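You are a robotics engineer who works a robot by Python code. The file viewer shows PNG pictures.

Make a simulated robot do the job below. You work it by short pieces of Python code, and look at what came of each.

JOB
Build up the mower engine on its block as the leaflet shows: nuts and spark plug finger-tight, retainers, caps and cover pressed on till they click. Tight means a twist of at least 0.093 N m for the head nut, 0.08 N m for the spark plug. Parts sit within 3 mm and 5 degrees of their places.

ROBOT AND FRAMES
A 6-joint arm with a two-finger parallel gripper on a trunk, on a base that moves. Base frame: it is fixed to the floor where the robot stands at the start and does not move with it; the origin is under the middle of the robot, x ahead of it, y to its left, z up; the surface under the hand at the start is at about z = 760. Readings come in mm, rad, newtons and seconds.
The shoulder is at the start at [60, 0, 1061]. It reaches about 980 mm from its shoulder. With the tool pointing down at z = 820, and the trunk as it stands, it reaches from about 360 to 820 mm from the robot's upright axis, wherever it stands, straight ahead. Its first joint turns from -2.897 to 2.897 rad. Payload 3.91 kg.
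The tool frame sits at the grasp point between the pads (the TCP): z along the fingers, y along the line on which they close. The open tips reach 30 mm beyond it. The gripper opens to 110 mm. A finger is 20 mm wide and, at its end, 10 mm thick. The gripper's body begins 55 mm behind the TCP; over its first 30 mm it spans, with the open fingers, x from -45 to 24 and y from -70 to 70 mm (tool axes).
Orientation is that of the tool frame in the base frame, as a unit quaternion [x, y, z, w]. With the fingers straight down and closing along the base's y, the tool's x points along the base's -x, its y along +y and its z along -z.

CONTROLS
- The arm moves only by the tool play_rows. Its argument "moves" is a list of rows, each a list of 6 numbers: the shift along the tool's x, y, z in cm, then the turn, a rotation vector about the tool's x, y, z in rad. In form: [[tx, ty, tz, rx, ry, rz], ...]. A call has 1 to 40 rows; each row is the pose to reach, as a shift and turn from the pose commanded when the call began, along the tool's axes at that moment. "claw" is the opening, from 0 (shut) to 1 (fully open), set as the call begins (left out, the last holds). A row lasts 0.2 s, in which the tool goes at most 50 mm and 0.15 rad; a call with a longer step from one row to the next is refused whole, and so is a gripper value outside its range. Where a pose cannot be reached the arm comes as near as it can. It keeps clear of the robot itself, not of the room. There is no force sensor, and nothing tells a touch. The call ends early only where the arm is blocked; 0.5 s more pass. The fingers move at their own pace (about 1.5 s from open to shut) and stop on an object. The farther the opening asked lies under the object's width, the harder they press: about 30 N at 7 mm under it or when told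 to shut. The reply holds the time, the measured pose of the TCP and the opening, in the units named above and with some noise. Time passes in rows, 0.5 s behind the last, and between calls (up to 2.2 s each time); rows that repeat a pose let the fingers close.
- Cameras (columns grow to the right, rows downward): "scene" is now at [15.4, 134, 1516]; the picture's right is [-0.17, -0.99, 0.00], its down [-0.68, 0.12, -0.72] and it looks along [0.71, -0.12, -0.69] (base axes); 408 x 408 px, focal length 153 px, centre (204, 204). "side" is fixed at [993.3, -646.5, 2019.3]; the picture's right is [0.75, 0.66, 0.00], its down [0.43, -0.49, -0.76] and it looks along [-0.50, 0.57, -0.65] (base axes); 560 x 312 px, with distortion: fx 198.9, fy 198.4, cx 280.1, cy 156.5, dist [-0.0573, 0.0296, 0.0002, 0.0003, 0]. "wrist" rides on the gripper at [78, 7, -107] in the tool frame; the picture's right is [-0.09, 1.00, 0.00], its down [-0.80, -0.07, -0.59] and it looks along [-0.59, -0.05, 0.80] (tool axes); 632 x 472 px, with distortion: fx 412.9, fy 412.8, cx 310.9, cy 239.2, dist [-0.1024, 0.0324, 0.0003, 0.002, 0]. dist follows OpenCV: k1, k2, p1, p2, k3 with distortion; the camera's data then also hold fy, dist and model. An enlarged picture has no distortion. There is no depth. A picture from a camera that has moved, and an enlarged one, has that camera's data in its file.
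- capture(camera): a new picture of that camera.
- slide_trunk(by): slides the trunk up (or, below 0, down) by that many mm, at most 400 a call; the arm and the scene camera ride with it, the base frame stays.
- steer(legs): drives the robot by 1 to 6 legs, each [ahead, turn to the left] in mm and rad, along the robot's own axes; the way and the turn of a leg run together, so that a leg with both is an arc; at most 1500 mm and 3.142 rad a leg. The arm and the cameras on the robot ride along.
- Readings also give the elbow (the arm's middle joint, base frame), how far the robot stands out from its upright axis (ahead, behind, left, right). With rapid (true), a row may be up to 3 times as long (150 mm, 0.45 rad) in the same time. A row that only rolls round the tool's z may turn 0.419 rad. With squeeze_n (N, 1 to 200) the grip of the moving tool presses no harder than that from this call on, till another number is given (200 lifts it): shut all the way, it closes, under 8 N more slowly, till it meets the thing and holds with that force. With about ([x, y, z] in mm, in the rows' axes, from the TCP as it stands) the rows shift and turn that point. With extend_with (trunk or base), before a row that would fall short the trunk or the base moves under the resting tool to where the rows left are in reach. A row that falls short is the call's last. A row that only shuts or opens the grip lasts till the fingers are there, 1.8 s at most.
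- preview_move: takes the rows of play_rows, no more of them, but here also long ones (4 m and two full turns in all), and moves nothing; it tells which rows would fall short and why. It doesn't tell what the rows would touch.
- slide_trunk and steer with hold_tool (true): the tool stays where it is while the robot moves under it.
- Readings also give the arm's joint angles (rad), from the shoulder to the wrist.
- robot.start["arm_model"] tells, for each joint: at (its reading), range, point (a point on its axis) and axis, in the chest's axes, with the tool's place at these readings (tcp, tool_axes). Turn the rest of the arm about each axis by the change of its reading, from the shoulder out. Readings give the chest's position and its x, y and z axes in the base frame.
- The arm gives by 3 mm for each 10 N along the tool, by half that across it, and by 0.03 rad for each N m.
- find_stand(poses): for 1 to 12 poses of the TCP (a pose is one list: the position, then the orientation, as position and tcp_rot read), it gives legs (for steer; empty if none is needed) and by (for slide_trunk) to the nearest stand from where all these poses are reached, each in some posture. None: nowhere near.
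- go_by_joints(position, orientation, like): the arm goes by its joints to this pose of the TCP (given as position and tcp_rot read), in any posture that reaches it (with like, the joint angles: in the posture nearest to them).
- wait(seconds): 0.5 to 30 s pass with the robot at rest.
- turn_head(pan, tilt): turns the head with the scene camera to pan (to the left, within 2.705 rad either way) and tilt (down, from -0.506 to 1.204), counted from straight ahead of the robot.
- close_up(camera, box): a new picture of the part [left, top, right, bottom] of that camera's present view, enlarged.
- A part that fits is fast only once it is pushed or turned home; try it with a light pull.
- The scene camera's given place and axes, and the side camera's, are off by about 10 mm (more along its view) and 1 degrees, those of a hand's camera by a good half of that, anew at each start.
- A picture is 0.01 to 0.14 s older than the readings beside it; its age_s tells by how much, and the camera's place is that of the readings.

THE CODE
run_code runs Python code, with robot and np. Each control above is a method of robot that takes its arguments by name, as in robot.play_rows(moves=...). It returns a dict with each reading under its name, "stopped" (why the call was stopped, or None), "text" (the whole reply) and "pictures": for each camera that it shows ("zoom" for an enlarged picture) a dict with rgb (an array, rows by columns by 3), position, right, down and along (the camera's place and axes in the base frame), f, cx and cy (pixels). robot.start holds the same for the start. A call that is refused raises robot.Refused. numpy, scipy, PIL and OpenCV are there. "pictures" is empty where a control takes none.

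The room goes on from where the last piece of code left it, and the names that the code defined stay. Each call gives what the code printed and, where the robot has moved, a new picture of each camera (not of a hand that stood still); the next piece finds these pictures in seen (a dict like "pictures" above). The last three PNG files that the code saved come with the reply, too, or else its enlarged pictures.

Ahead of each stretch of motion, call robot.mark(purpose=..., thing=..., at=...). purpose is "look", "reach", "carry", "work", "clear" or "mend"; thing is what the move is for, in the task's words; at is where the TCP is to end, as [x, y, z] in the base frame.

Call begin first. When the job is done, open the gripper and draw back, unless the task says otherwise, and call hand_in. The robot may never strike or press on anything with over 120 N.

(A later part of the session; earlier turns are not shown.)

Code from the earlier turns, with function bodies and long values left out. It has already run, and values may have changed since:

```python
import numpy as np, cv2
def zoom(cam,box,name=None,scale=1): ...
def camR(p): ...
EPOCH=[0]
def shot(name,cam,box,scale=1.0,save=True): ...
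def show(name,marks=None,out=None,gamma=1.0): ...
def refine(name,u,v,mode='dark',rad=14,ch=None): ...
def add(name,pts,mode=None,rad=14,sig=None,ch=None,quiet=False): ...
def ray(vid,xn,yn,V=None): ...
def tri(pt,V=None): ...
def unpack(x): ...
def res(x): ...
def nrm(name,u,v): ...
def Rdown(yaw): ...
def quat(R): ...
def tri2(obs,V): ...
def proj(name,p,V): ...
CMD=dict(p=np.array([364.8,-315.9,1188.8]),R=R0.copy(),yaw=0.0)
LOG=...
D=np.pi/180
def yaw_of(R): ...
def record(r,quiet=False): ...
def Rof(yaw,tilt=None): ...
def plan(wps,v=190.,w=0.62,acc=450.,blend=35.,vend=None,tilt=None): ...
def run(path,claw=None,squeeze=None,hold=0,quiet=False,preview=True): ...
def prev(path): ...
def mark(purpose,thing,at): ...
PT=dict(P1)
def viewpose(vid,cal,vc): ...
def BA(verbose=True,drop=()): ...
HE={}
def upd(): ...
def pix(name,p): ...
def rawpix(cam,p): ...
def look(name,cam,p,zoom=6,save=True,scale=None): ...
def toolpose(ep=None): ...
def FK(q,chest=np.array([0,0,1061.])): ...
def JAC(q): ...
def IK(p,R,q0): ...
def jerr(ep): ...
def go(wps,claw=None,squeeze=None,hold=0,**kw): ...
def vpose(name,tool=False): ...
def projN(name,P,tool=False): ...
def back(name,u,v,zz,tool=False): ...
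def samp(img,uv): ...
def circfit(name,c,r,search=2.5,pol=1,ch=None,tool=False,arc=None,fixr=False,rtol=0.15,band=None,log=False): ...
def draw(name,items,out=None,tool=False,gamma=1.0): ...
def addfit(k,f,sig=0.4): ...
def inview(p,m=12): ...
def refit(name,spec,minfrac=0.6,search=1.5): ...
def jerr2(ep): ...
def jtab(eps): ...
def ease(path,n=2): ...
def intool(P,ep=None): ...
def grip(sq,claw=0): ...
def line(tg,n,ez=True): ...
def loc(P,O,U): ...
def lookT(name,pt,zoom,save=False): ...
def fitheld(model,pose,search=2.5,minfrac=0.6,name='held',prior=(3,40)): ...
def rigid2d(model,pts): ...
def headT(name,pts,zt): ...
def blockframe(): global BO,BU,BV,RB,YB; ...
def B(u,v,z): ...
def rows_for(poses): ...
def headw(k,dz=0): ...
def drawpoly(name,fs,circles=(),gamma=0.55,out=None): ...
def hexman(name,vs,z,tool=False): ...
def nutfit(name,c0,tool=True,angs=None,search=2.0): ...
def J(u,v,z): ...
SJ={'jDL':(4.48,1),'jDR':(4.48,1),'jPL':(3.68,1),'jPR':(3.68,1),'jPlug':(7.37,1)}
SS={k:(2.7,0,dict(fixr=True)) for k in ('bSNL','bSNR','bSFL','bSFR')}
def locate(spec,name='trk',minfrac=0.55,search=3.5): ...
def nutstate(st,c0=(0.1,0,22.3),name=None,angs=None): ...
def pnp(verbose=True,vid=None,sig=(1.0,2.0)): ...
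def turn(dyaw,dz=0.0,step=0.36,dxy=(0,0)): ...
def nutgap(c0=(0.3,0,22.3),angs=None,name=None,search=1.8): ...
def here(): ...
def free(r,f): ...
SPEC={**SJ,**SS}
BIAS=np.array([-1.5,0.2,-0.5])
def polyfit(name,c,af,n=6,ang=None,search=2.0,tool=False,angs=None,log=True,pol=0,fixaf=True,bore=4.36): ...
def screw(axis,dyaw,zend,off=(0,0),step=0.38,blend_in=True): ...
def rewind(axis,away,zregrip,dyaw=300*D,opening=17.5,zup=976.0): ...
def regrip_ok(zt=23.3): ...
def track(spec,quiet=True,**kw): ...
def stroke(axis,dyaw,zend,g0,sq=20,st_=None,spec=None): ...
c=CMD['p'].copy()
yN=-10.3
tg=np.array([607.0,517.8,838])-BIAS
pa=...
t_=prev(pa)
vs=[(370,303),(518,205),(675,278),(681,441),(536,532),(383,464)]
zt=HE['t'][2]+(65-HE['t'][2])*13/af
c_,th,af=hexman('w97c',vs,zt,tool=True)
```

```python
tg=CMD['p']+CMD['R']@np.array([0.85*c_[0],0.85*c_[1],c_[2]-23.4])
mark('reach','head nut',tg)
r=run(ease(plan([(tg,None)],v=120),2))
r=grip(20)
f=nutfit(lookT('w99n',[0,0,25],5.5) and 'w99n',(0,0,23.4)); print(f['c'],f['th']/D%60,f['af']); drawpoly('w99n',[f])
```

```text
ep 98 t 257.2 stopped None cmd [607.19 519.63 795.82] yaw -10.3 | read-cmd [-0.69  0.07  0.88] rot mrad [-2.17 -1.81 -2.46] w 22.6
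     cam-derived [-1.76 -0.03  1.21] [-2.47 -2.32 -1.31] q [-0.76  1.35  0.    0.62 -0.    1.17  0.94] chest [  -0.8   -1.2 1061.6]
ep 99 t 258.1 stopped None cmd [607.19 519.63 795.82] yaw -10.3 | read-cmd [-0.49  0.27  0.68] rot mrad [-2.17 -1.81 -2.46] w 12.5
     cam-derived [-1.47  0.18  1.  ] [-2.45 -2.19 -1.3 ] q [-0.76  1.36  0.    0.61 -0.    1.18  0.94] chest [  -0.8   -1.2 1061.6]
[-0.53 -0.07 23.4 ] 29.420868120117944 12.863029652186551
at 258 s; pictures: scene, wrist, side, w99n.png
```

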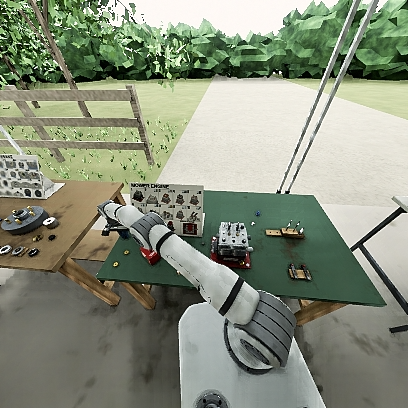

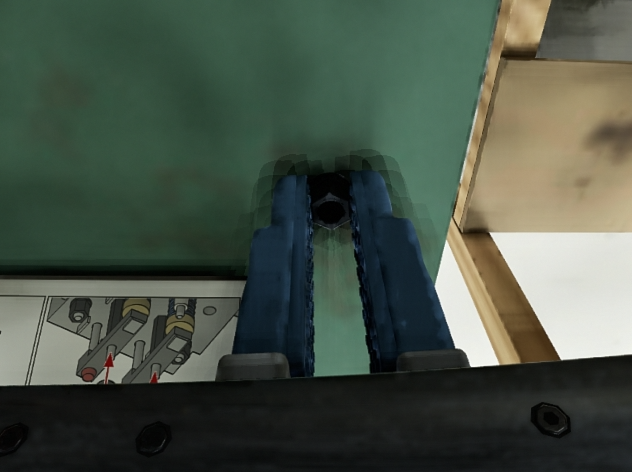

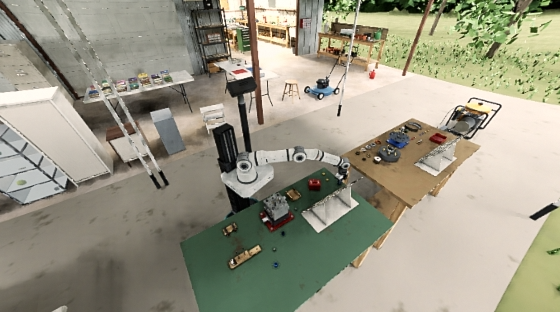

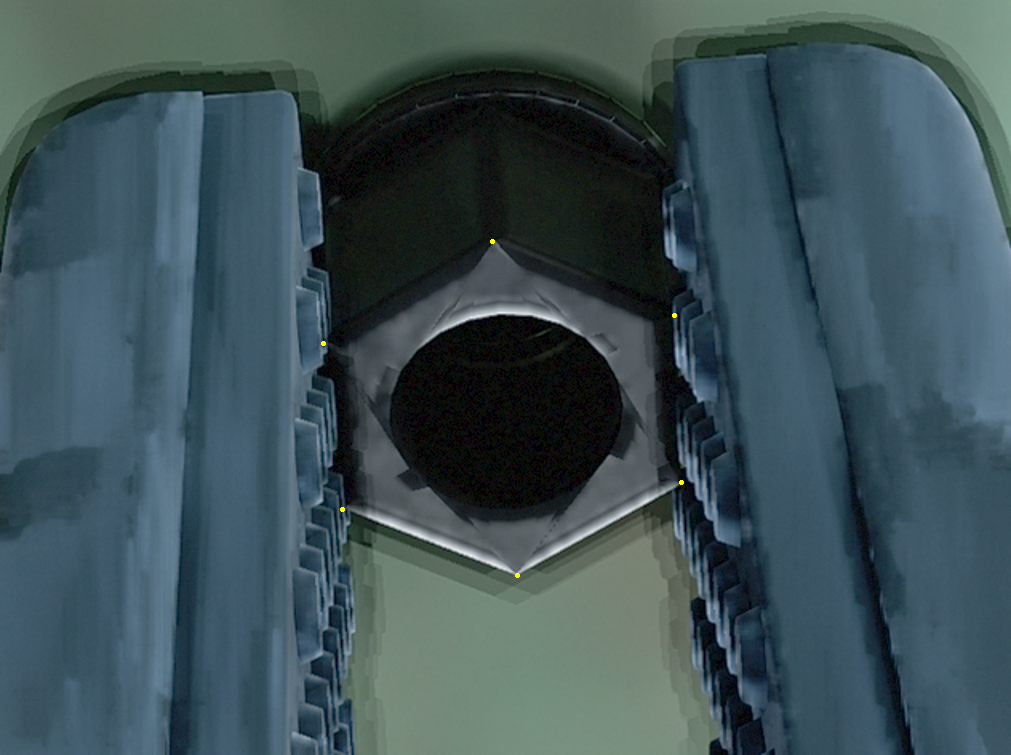

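```python
st=PT['bSFL'].copy(); print(st,J(40,44,14.7))
f=polyfit('w99n',(-1.2,0,24.6),13.0,search=0.8,tool=True,angs=[29.5]); print(f['c'])
NT=f['c'].copy(); y=160*D
tg=st+np.array([0,0,NT[2]+11.7+4.5])-Rdown(y)@np.array([NT[0],NT[1],0])-BIAS
c=CMD['p'].copy()
pa=ease(plan([([c[0],c[1],850],None),([535,440,940],15*D),([462,150,1025],110*D),([tg[0],tg[1],1025],y),(tg,y)],blend=[20,60,80,16],w=0.70,v=210),3)
t_=prev(pa); print(len(pa),t_); assert 'every row' in t_
mark('carry','head nut',tg)
r=run(pa,hold=1)
sp=dict(SPEC); sp.pop('bSFL'); sp.update({k:SS[k] for k in ['bSNL','bSNR','bSFR']})
o=locate(sp,'w100j'); print(intool(st))
f=nutfit(lookT('w100n',[0,0,38],5.0) and 'w100n',NT); print(f['c'],f['th']/D%60,f['af']); 
draw('w100n',[(intool(st),2.7,True),(f['c'],4.36,True),(intool(J(40,44,0)),4.6,True),(intool(st-[0,0,9]),4.0,True)])
```

```text
[456.89 -19.3  940.27] [456.73 -19.69 940.22]
[-1.31 -0.07 24.6 ]
29 every row is in reach
ep 100 t 264.2 stopped None cmd [459.59 -20.01 981.57] yaw 160.0 | read-cmd [ 0.31  0.21 -1.67] rot mrad [ 2.32  1.62 -2.59] w 12.4
     cam-derived [-1.77  1.   -0.58] [ 0.34  2.58 -4.05] q [ 0.05  0.23  0.    2.2   0.    0.71 -2.84] chest [  -0.8   -1.2 1061.6]
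pnp {'jDL': 0.2, 'jDR': 2.9, 'jPL': 2.3, 'jPR': 3.6, 'jPlug': 1.6, 'bSNR': 4.5, 'bSFR': 6.8, 'bSNL': 1.5}
   true-cmd [-2.63 -0.12 -2.43] rot [  1.13   3.3  -11.04]
[-0.23 -0.75 38.87]
[-1.22 -0.1  24.6 ] 29.588296925443142 12.89398756795999
at 264 s; pictures: scene, wrist, side, w100j.png, w100n.png
```

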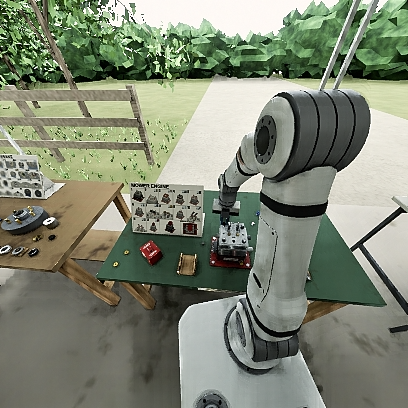

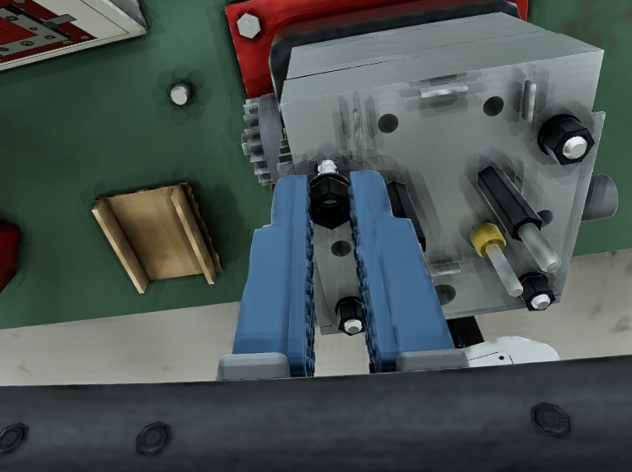

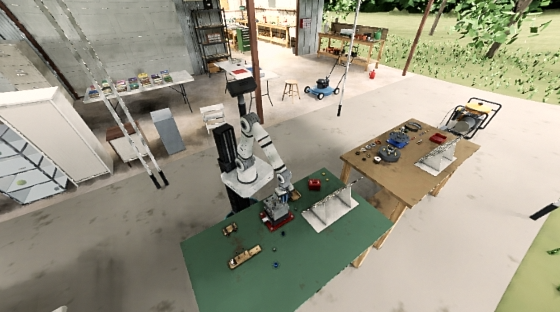

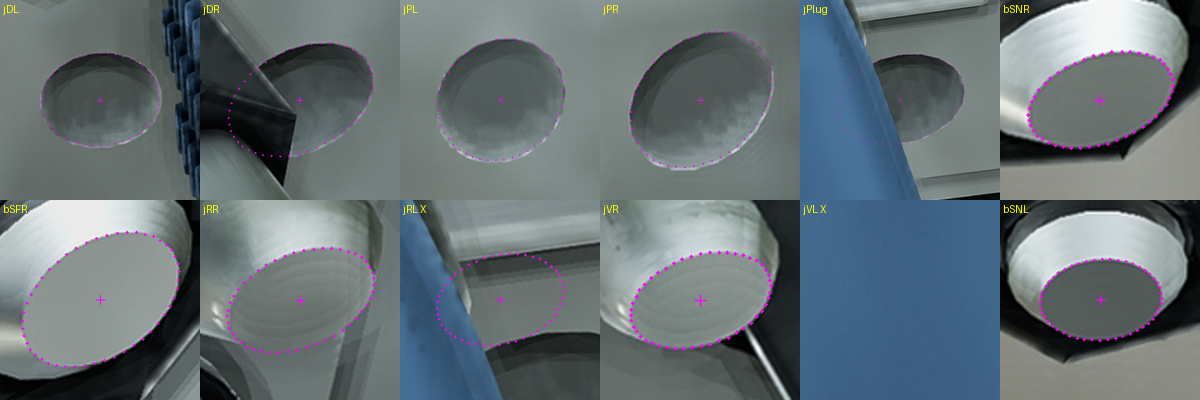

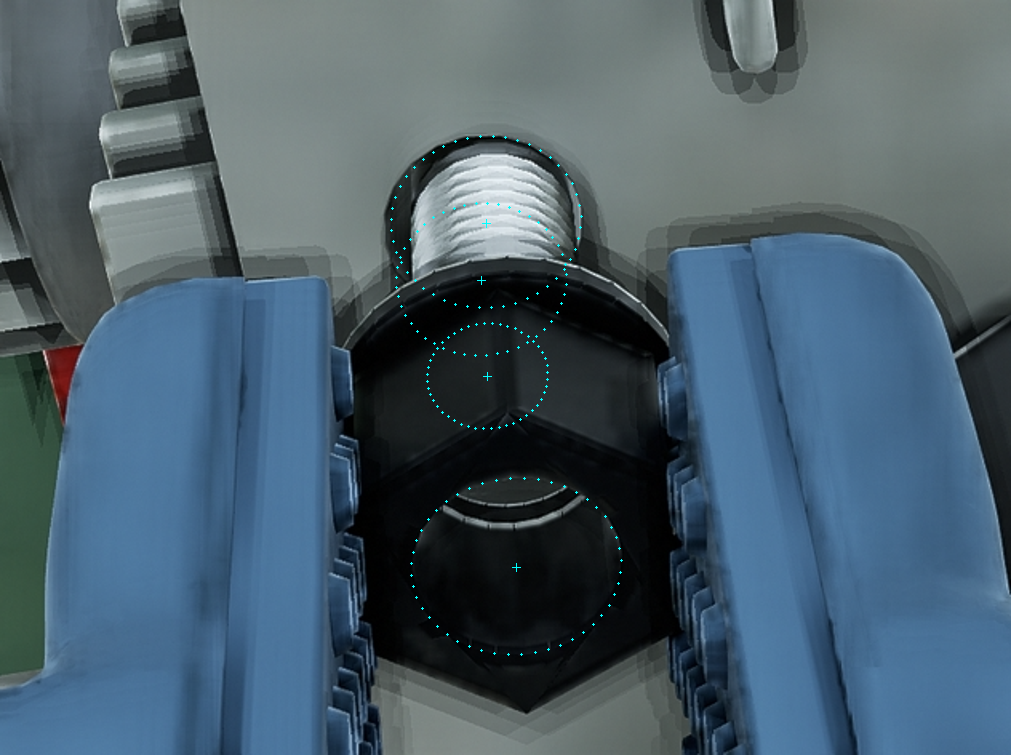

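```python
print(intool(J(40,44,0)))
d=CMD['R']@np.array([0.55,-0.15,0]); c=CMD['p'].copy(); tl=CMD['tilt']
tg=c+d; tg[2]=968.5
mark('work','head nut',tg)
pa=[(c+d*a+np.array([0,0,(tg[2]-c[2])*b]),CMD['yaw'],tl) for a,b in [(0.7,0.04),(1,0.15),(1,0.35),(1,0.6),(1,0.85),(1,1)]]
r=run(pa,hold=1)
SP4={k:SJ[k] for k in ['jDL','jPL','jPR']}; SP4['bSNL']=SS['bSNL']
track(SP4,minfrac=0.55,search=3.5,name=None); pnp(); print(intool(st))
f,g=nutgap((-1.2,0,24.6),angs=np.arange(15,46,2.5))
```

```text
[-0.19 -0.33 53.62]
ep 101 t 265.7 stopped None cmd [460.16 -20.06 968.5 ] yaw 160.0 | read-cmd [-1.36  0.36  0.5 ] rot mrad [ 2.66  3.59 -2.59] w 12.4
     cam-derived [-1.35  0.09  1.35] [ 1.43  2.85 -4.5 ] q [ 0.05  0.26  0.    2.2   0.    0.68 -2.84] chest [  -0.9   -1.2 1061.5]
pnp {'jDL': 0.5, 'jPL': 0.8, 'jPR': 0.9, 'bSNL': 0.7}
   true-cmd [-2.02 -0.55  0.04] rot [ -1.13   2.2  -12.68]
[-1.59 -0.82 28.27]
hex [-0.92 -0.05 24.6 ] angle 26.6 score 11.0 stud top above nut top -2.77 (frac 0.67, dy -0.03)
at 266 s; pictures: scene, wrist, side, w101n.png
```

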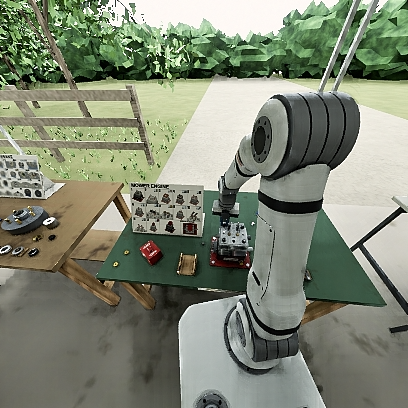

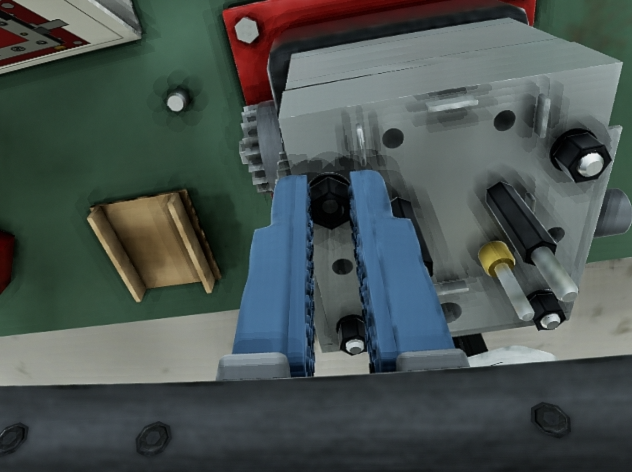

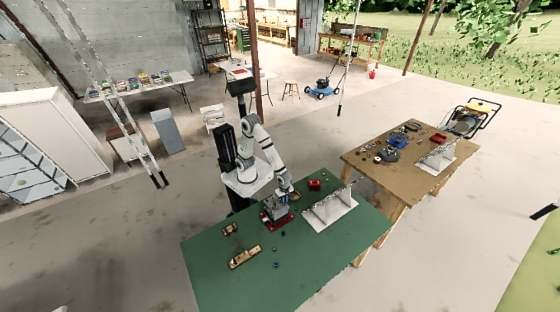

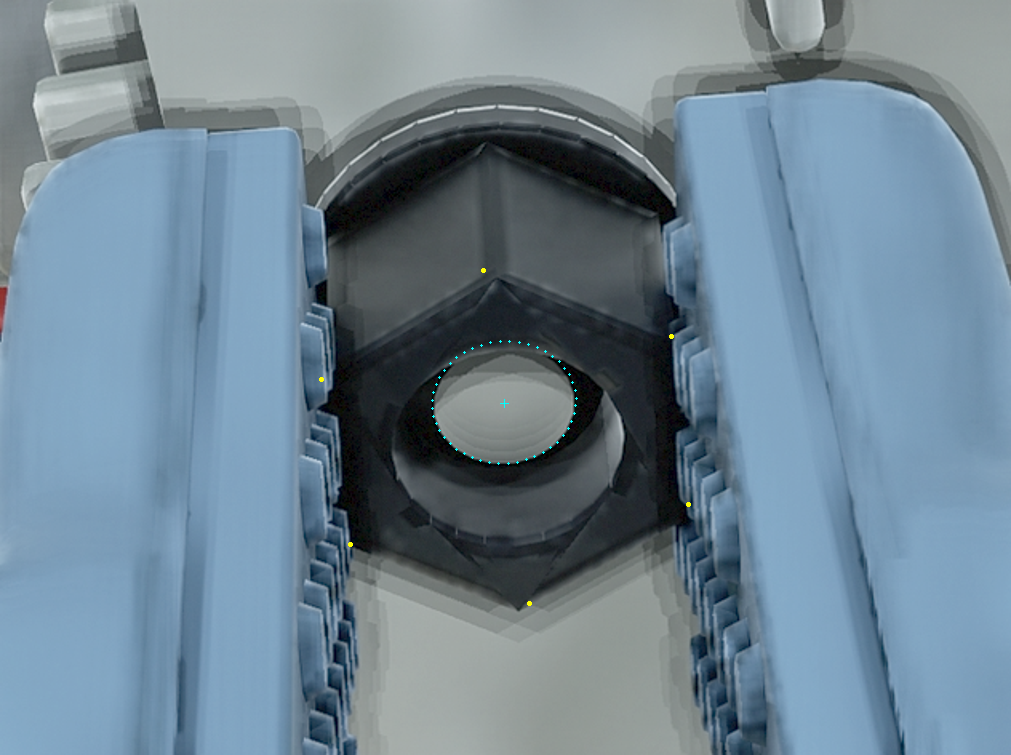

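```python
AX=np.array([458.8,-19.6,940.]); 
mark('work','head nut',[AX[0],AX[1],965.8])
c=CMD['p'].copy()
pa=screw(AX,-326*D,965.8,off=(-1.2,0))
pa=[(c-[0,0,1.3],CMD['yaw'],CMD['tilt'])]+[(p_-np.array([0,0,1.6*(1-(i+1)/len(pa))]),y_,t_) for i,(p_,y_,t_) in enumerate(pa)]
t_=prev(pa); print(len(pa),t_); assert 'every row' in t_
r=run(pa,hold=1)
f,g=nutgap((-1.2,0,24.6),angs=np.arange(15,46,2.5))
locate(SP4,'w102j'); print(intool(st))
```

```text
17 every row is in reach
ep 102 t 269.5 stopped None cmd [459.96 -19.31 965.8 ] yaw -166.0 | read-cmd [-0.76  2.21  0.7 ] rot mrad [ 4.21 -1.5  -3.82] w 12.4
     cam-derived [-1.92  0.48 -0.4 ] [ 3.5   0.58 -3.5 ] q [0.05 0.26 0.   2.21 0.01 0.67 2.85] chest [  -1.    -0.9 1061.6]
hex [-0.91 -0.05 24.6 ] angle 30.5 score 12.4 stud top above nut top -0.77 (frac 1.00, dy -0.00)
pnp {'jPL': 0.4, 'jPR': 0.4}
   true-cmd [-1.83 -0.57  0.63] rot [ 2.82  0.79 -2.66]
[-1.07 -0.78 26.15]
at 269 s; pictures: scene, wrist, side, w102n.png, w102j.png
```

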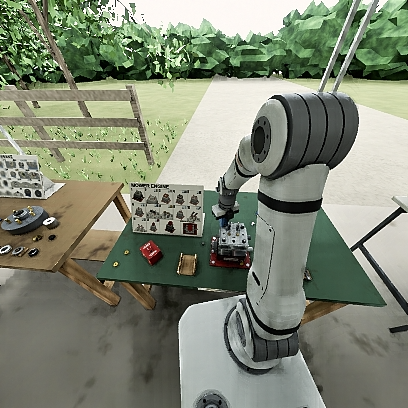

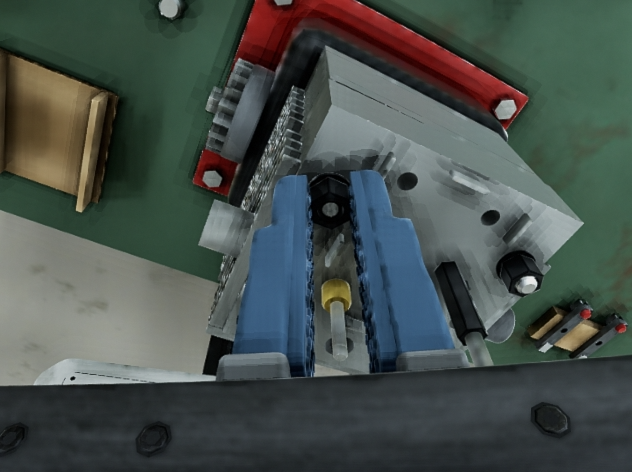

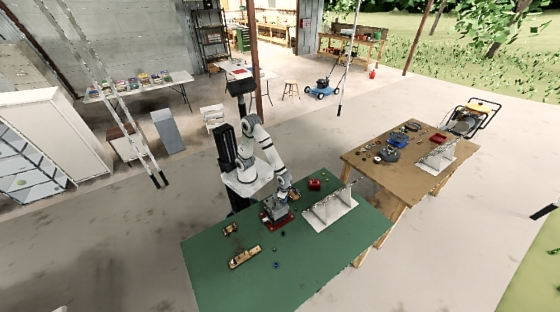

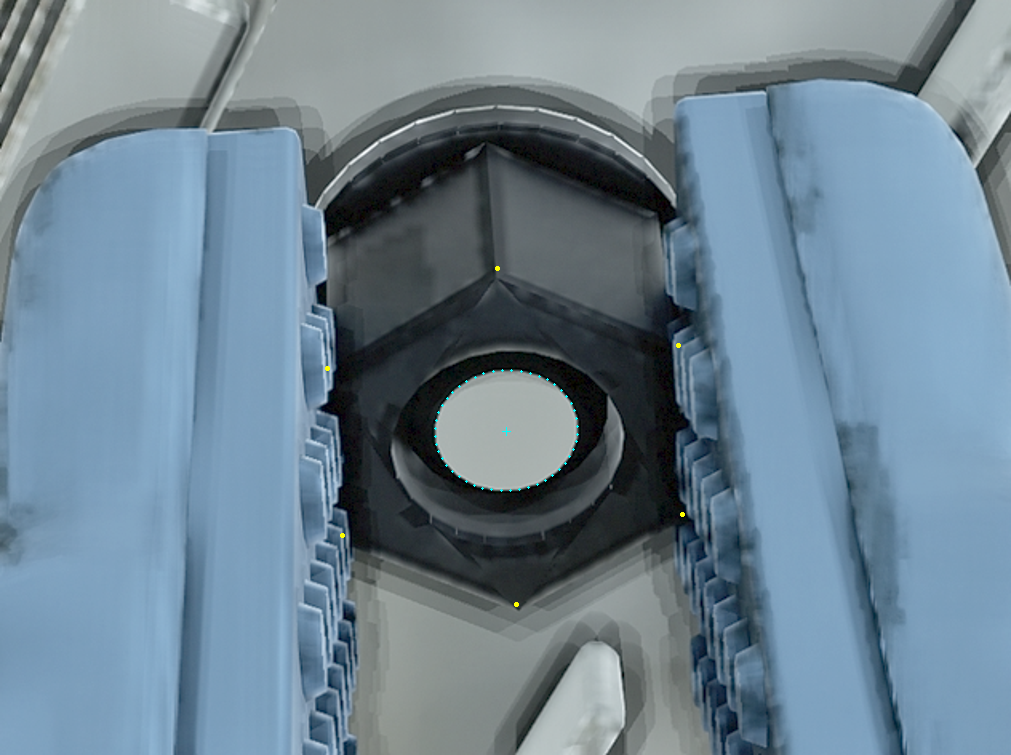

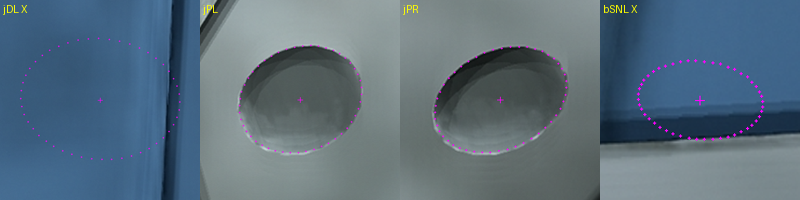

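```python
away=J(40,44,0)-J(25,19,0); away/=np.linalg.norm(away); g=-0.9; tot=326
st=np.array([456.8,-19.7,940.25])
mark('work','head nut',[AX[0],AX[1],964])
r=rewind(AX,away,965.0)
ok,g=stroke(AX,-300*D,964.0,g,20,st_=st,spec=SJ); tot+=300
print(tot,ok,g)
```

```text
ep 103 t 274.5 stopped None cmd [458.8 -19.6 965. ] yaw 134.0 | read-cmd [ 1.1  1.4 -0.4] rot mrad [ 0.78  1.84 -0.11] w 17.3
     cam-derived [-0.19  2.23  0.58] [4.17 0.48 0.4 ] q [ 0.05  0.26  0.    2.21  0.    0.67 -2.39] chest [  -0.8   -1.2 1061.6]
hex [-0.66  1.41 24.59] angle 30.4 score 13.8 stud top above nut top -1.31 (frac 1.00, dy -0.02)
  stud in tool [-0.66  1.41 25.49] tips over head 10.2
hex [-0.89 -0.05 24.59] angle 26.5 score 11.1 stud top above nut top 0.17 (frac 0.89, dy 0.00)
  ep 104 w 12.5 read-cmd [-0.51  1.27 -0.3 ] stopped None
626 False 0.16686916498354876
at 279 s; pictures: scene, wrist, side, tmpn.png, w104n.png
```

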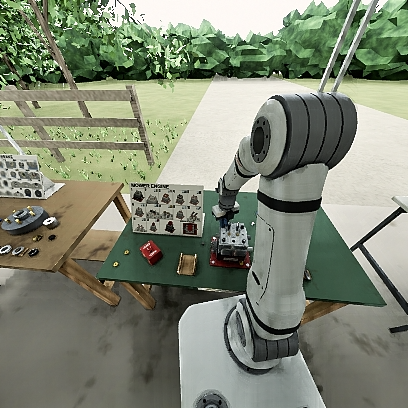

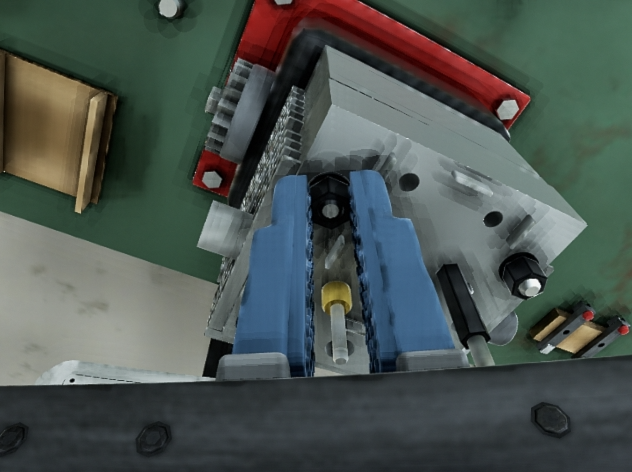

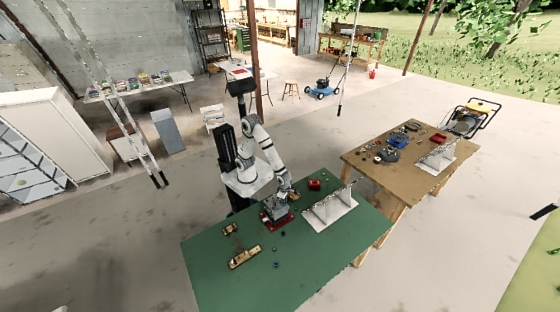

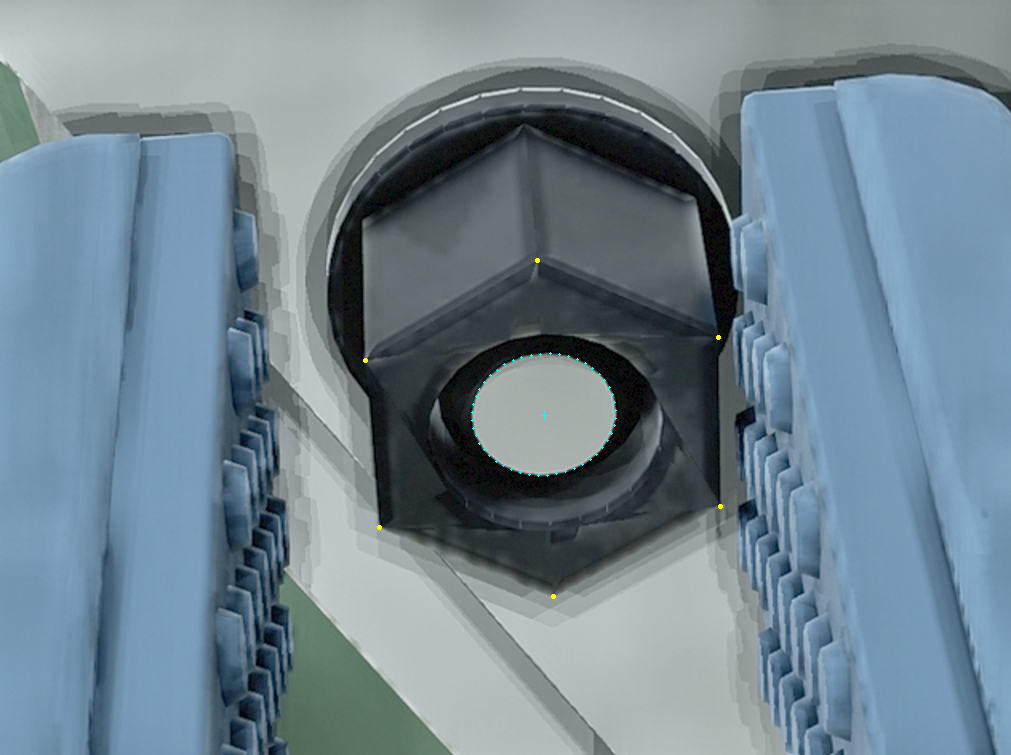

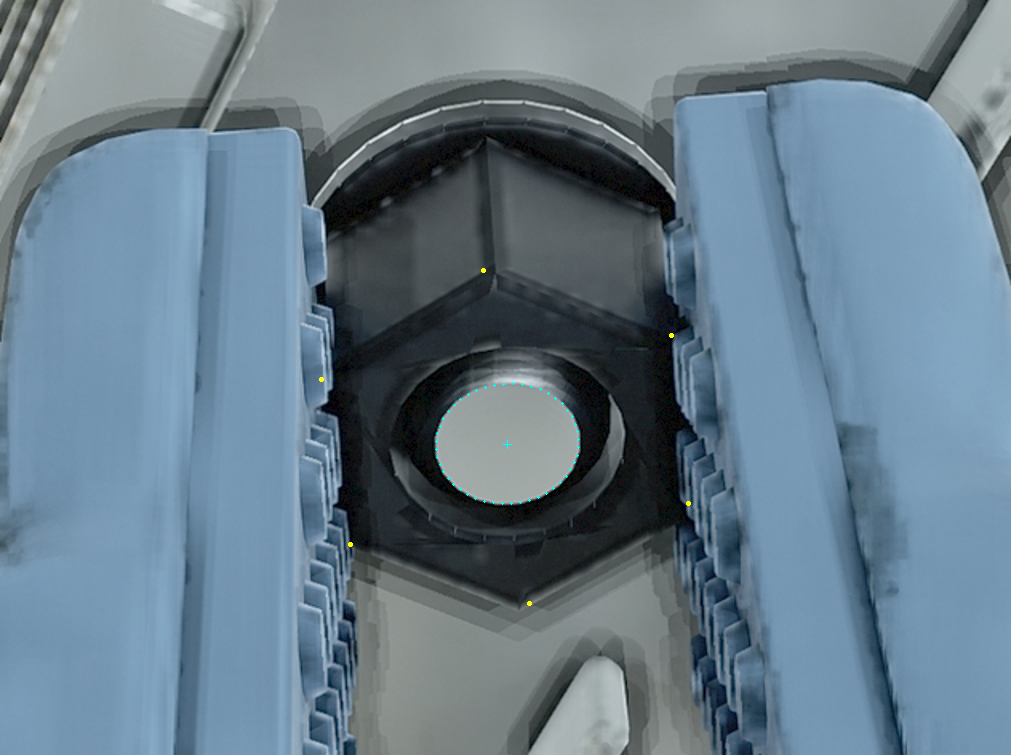

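```python
g=0.0
for zr,ze in [(964.1,963.3),(963.6,963.2)]:
    r=rewind(AX-0.4*away,away,zr)
    ok,g2=stroke(AX,-300*D,ze,g,20,st_=st,spec=SJ); tot+=300
    print(tot,ok,g2); good=abs(g2-g-1.04)<0.55 and LOG[EPOCH[0]]['width']<12.9; g=g2
    if not good: break
```

```text
ep 105 t 283.5 stopped None cmd [458.51 -19.88 964.1 ] yaw 134.0 | read-cmd [-0.91  0.88  0.3 ] rot mrad [-3.68  1.56  3.57] w 17.5
     cam-derived [-3.19 -0.06 -0.42] [-1.33 -0.8   4.06] q [ 0.05  0.26  0.    2.21 -0.    0.67 -2.39] chest [  -0.8   -1.2 1061.6]
hex [-0.67 -0.76 23.86] angle 30.2 score 12.8 stud top above nut top -0.28 (frac 0.87, dy 0.00)
  stud in tool [-0.67 -0.76 23.86] tips over head 8.6
hex [ 0.74 -0.02 23.86] angle 29.1 score 10.2 stud top above nut top 1.28 (frac 0.95, dy -0.06)
  ep 106 w 12.4 read-cmd [ 0.08  0.27 -0.7 ] stopped None
926 True 1.2794533238315573
ep 107 t 293.0 stopped None cmd [458.51 -19.88 963.6 ] yaw 134.0 | read-cmd [-2.01  1.08  0.2 ] rot mrad [-2.12  5.24 -2.73] w 17.6
     cam-derived [-2.34  1.16 -0.95] [-0.85  3.99 -3.55] q [ 0.05  0.26  0.    2.21 -0.01  0.67 -2.38] chest [  -0.9   -1.2 1061.6]
hex [ 0.25 -1.27 24.62] angle 29.7 score 12.4 stud top above nut top 0.83 (frac 0.95, dy 0.00)
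  stud in tool [ 0.25 -1.27 23.35] tips over head 8.0
hex [ 0.39 -0.12 24.62] angle 27.6 score 10.9 stud top above nut top 2.31 (frac 0.94, dy 0.06)
  ep 108 w 12.7 read-cmd [-2.31 -0.15  1.  ] stopped None
1226 True 2.312337848534252
at 297 s; pictures: scene, wrist, side, w106n.png, tmpn.png, w108n.png
```

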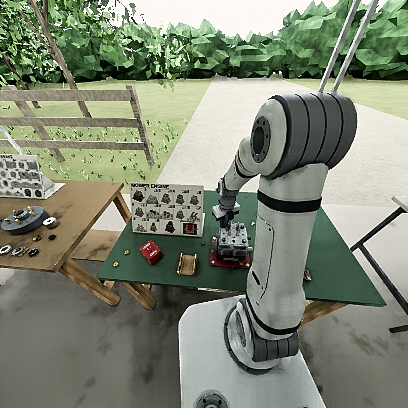

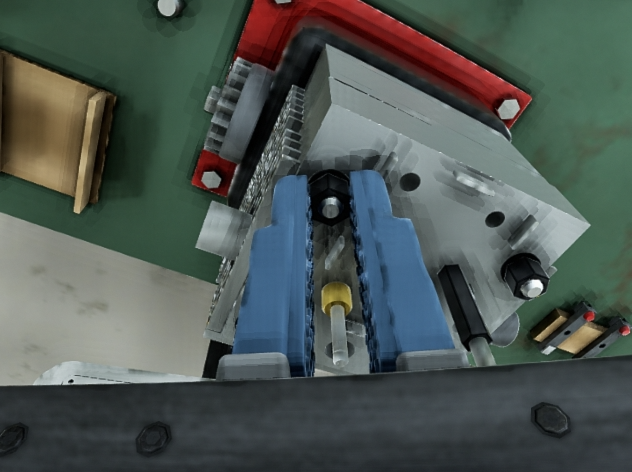

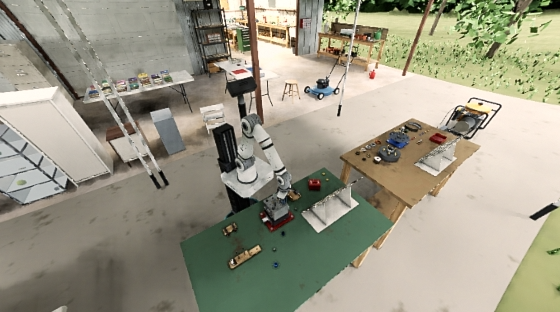

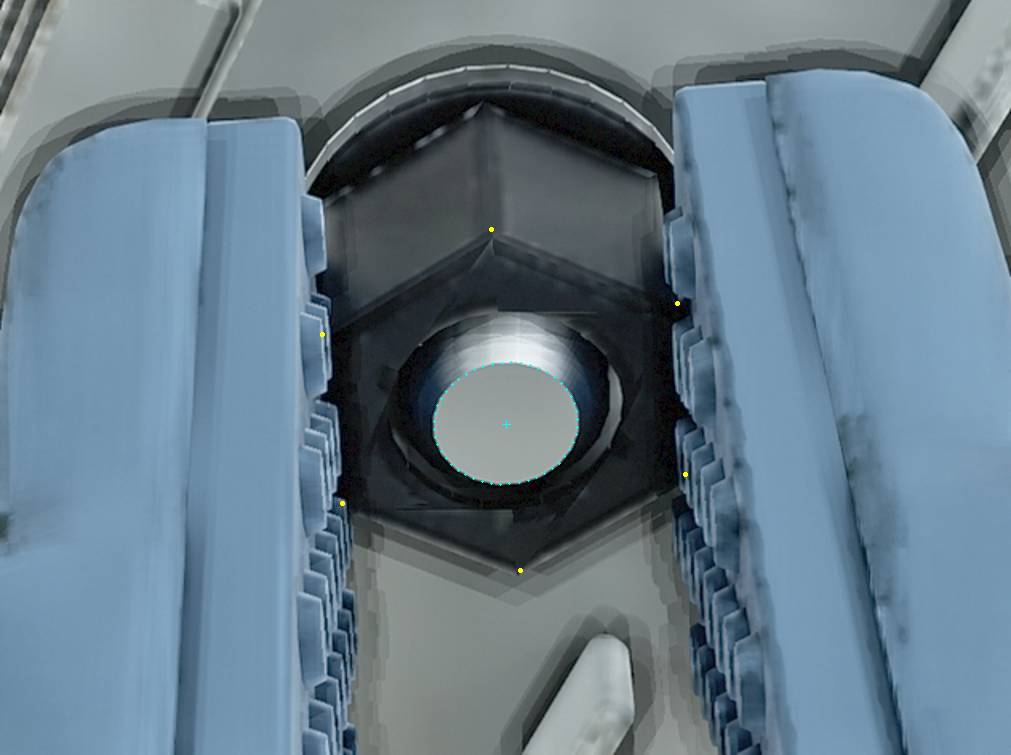

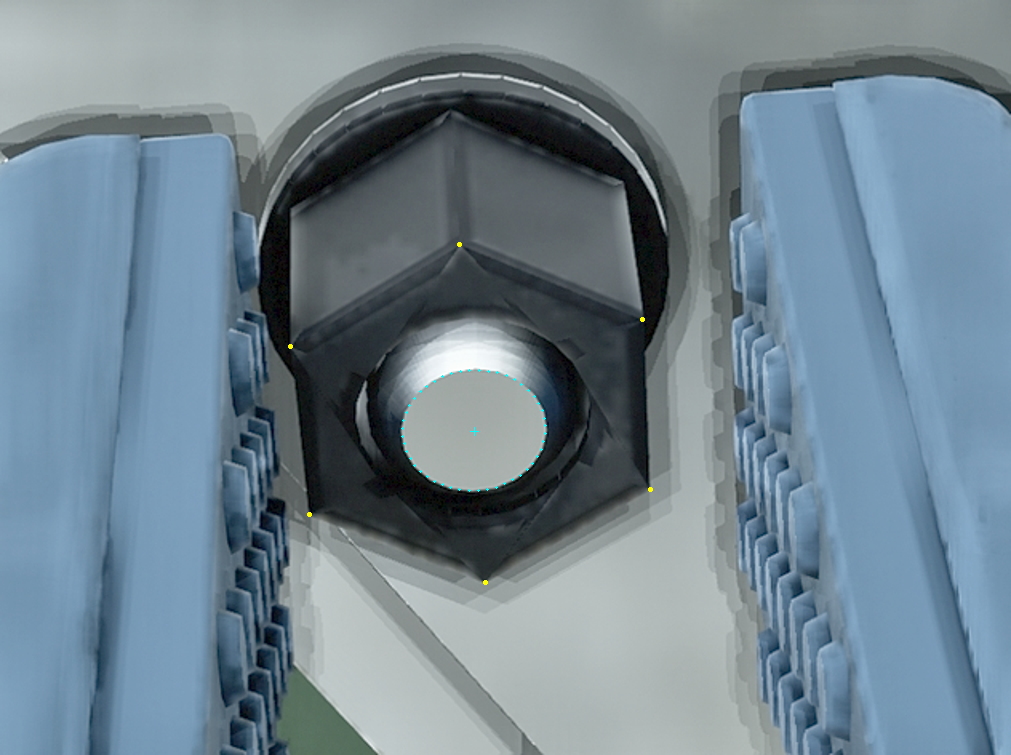

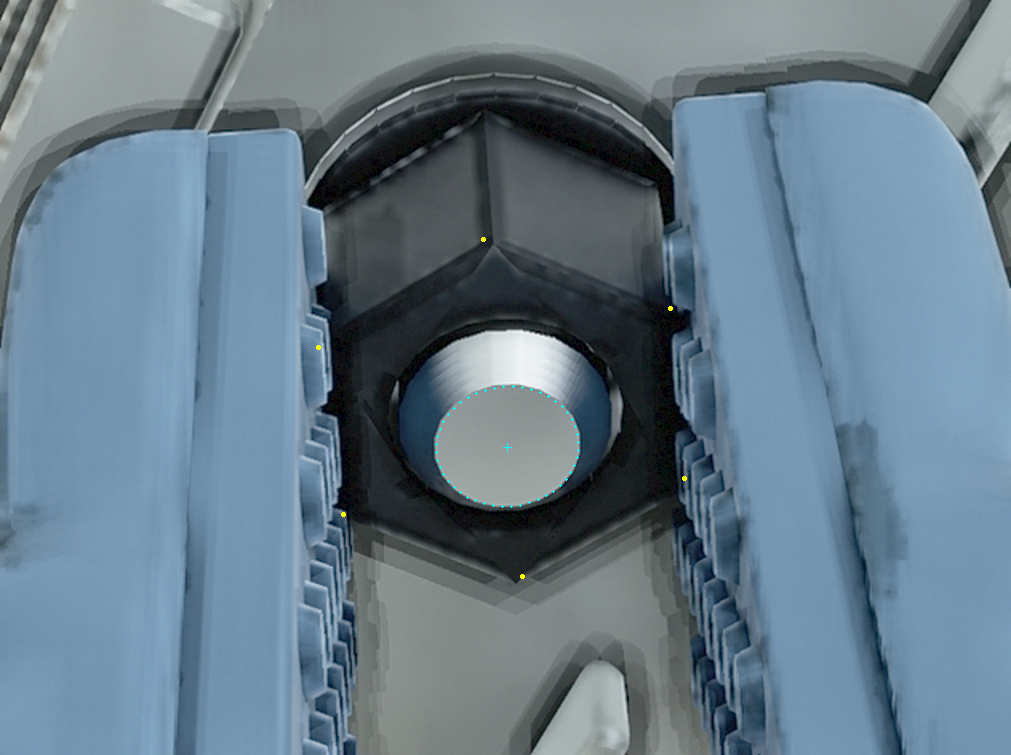

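```python
r=rewind(AX-0.1*away,away,963.1)
track(SJ,minfrac=0.55,search=3.5,name=None); pnp(False); s=intool(st); zt=s[2]+2.0
f,_=nutgap((s[0],0,zt),angs=np.arange(15,46,2.5),search=2.5,name='tmpn'); s[:2]=f['c'][:2]; print(s,'tips over head',s[2]+14.7-30)
assert abs(s[1])<2.1 and abs(s[0])<2.5 and abs(f['th']/D%60-30)<8
pa=screw(AX,-246*D,963.0,off=(s[0]*0.8,0),step=0.34)
r=run([here()]+ease(pa,1),claw=0,squeeze=24,hold=1)
f,g=nutgap((s[0],0,zt),angs=np.arange(0,60,2.5),search=2.0)
```

```text
ep 109 t 302.1 stopped None cmd [458.73 -19.67 963.1 ] yaw 134.0 | read-cmd [-0.53  1.97  0.7 ] rot mrad [2.62 1.06 1.73] w 17.3
     cam-derived [-2.05  1.88  0.42] [3.29 2.33 0.81] q [ 0.04  0.27  0.    2.21  0.    0.67 -2.39] chest [  -0.8   -1.2 1061.6]
hex [ 0.83  1.38 25.19] angle 30.3 score 13.6 stud top above nut top 2.34 (frac 0.97, dy 0.03)
[ 0.83  1.38 23.19] tips over head 7.889714680839546
ep 110 t 306.3 stopped None cmd [458.55 -20.21 963.  ] yaw -112.0 | read-cmd [-1.25  0.11 -1.9 ] rot mrad [ 2.78 -0.54  6.93] w 13.0
     cam-derived [-3.51 -0.5  -1.23] [3.82 0.96 5.22] q [0.05 0.27 0.   2.21 0.   0.66 1.9 ] chest [  -0.9   -1.2 1061.6]
hex [ 1.3  -0.09 25.19] angle 19.2 score 12.7 stud top above nut top 3.04 (frac 0.56, dy -0.01)
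at 306 s; pictures: scene, wrist, side, tmpn.png, w110n.png
```

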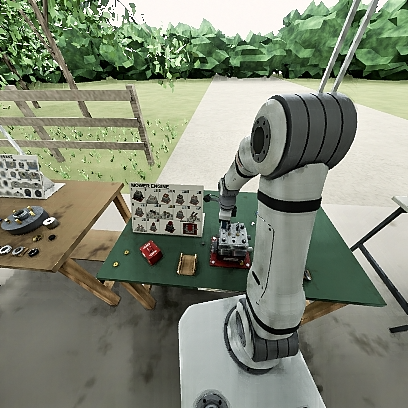

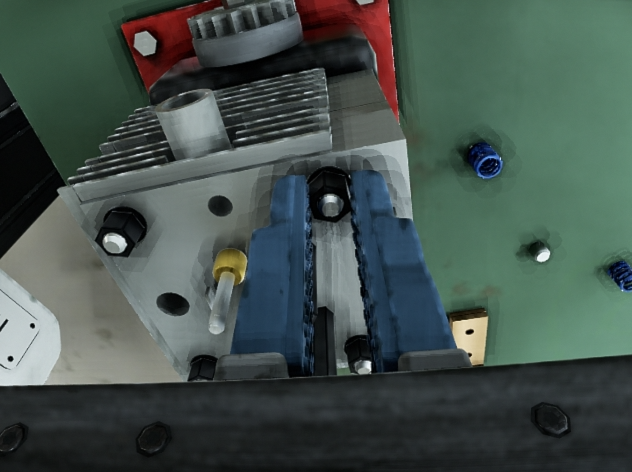

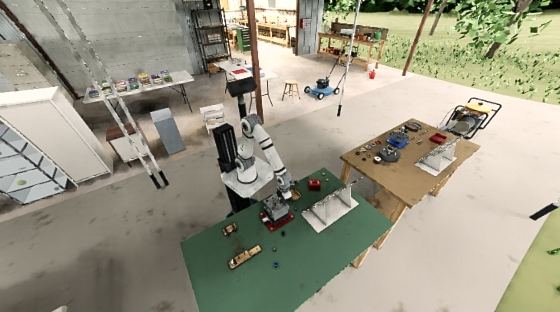

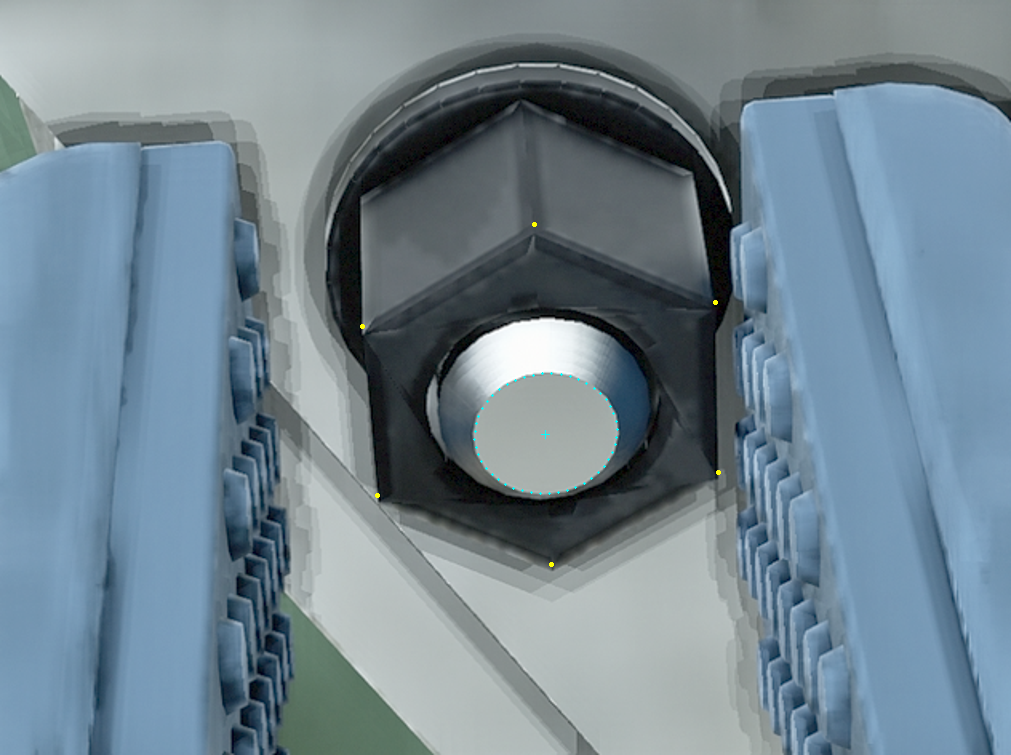

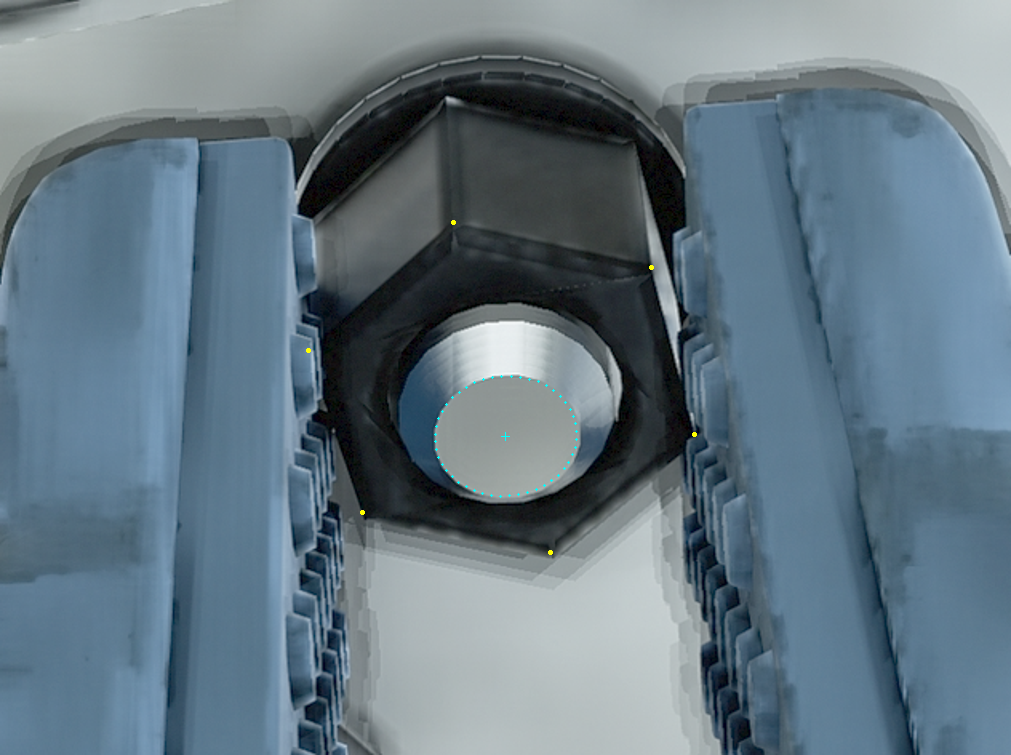

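```python
locate({k:SJ[k] for k in ['jDL','jPlug']}|{'bSNL':SS['bSNL']},None)
shot('w110t','wrist',[432,120,537,199],1.6); shot('w110c','wrist',[527,225,632,304],1.6,save=False)
print([ (k,PT[k]) for k in PT if 'lug' in k or 'rod' in k or 'spr' in k or 'cap' in k or 'ret' in k])
look('s110p','scene',[445,-470,810],6); look('d110p','side',[445,-470,810],6)
for z in (795,800,805):
    V=np.array([back('w82p',u,v,z) for u,v in [(179,307),(204,246),(320,251),(400,321),(373,380)]])
    print(z,V.round(1).tolist(),np.linalg.norm(np.diff(V,axis=0),axis=1))
```

```text
pnp {'jDL': 1.9, 'jPlug': 2.2, 'bSNL': 0.6}
   true-cmd [-2.55 -0.95 -1.  ] rot [2.75 0.7  0.49]
[('cap1', array([ 568.86, -249.2 ,  772.52])), ('cap2', array([482.16,  81.67, 772.53])), ('hPlug', array([ 750.62, -172.12,  789.24])), ('plug', array([ 442.09, -478.39,  834.58])), ('ret1', array([501.52, 495.88, 767.82])), ('ret2', array([441.27, 537.3 , 767.83])), ('rod1', array([ 465.4 , -398.32,  883.62])), ('rod2', array([ 453.11, -438.14,  883.16])), ('spr1', array([ 638.77, -312.48,  783.94])), ('iPlug', array([ 735.86, -134.3 ,  787.23])), ('jPlug', array([369.99, -41.95, 925.52]))]
795 [[446.3, -488.4, 795.0], [437.7, -486.0, 795.0], [434.9, -476.8, 795.0], [441.5, -470.5, 795.0], [450.3, -472.8, 795.0]] [8.96 9.53 9.17 9.06]
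800 [[439.7, -485.4, 800.0], [431.4, -483.1, 800.0], [428.7, -474.3, 800.0], [435.1, -468.2, 800.0], [443.6, -470.4, 800.0]] [8.62 9.16 8.81 8.72]
805 [[433.1, -482.4, 805.0], [425.1, -480.2, 805.0], [422.5, -471.7, 805.0], [428.7, -465.9, 805.0], [436.8, -468.0, 805.0]] [8.27 8.8  8.46 8.37]
at 306 s; pictures: w110t.png, s110p.png, d110p.png
```

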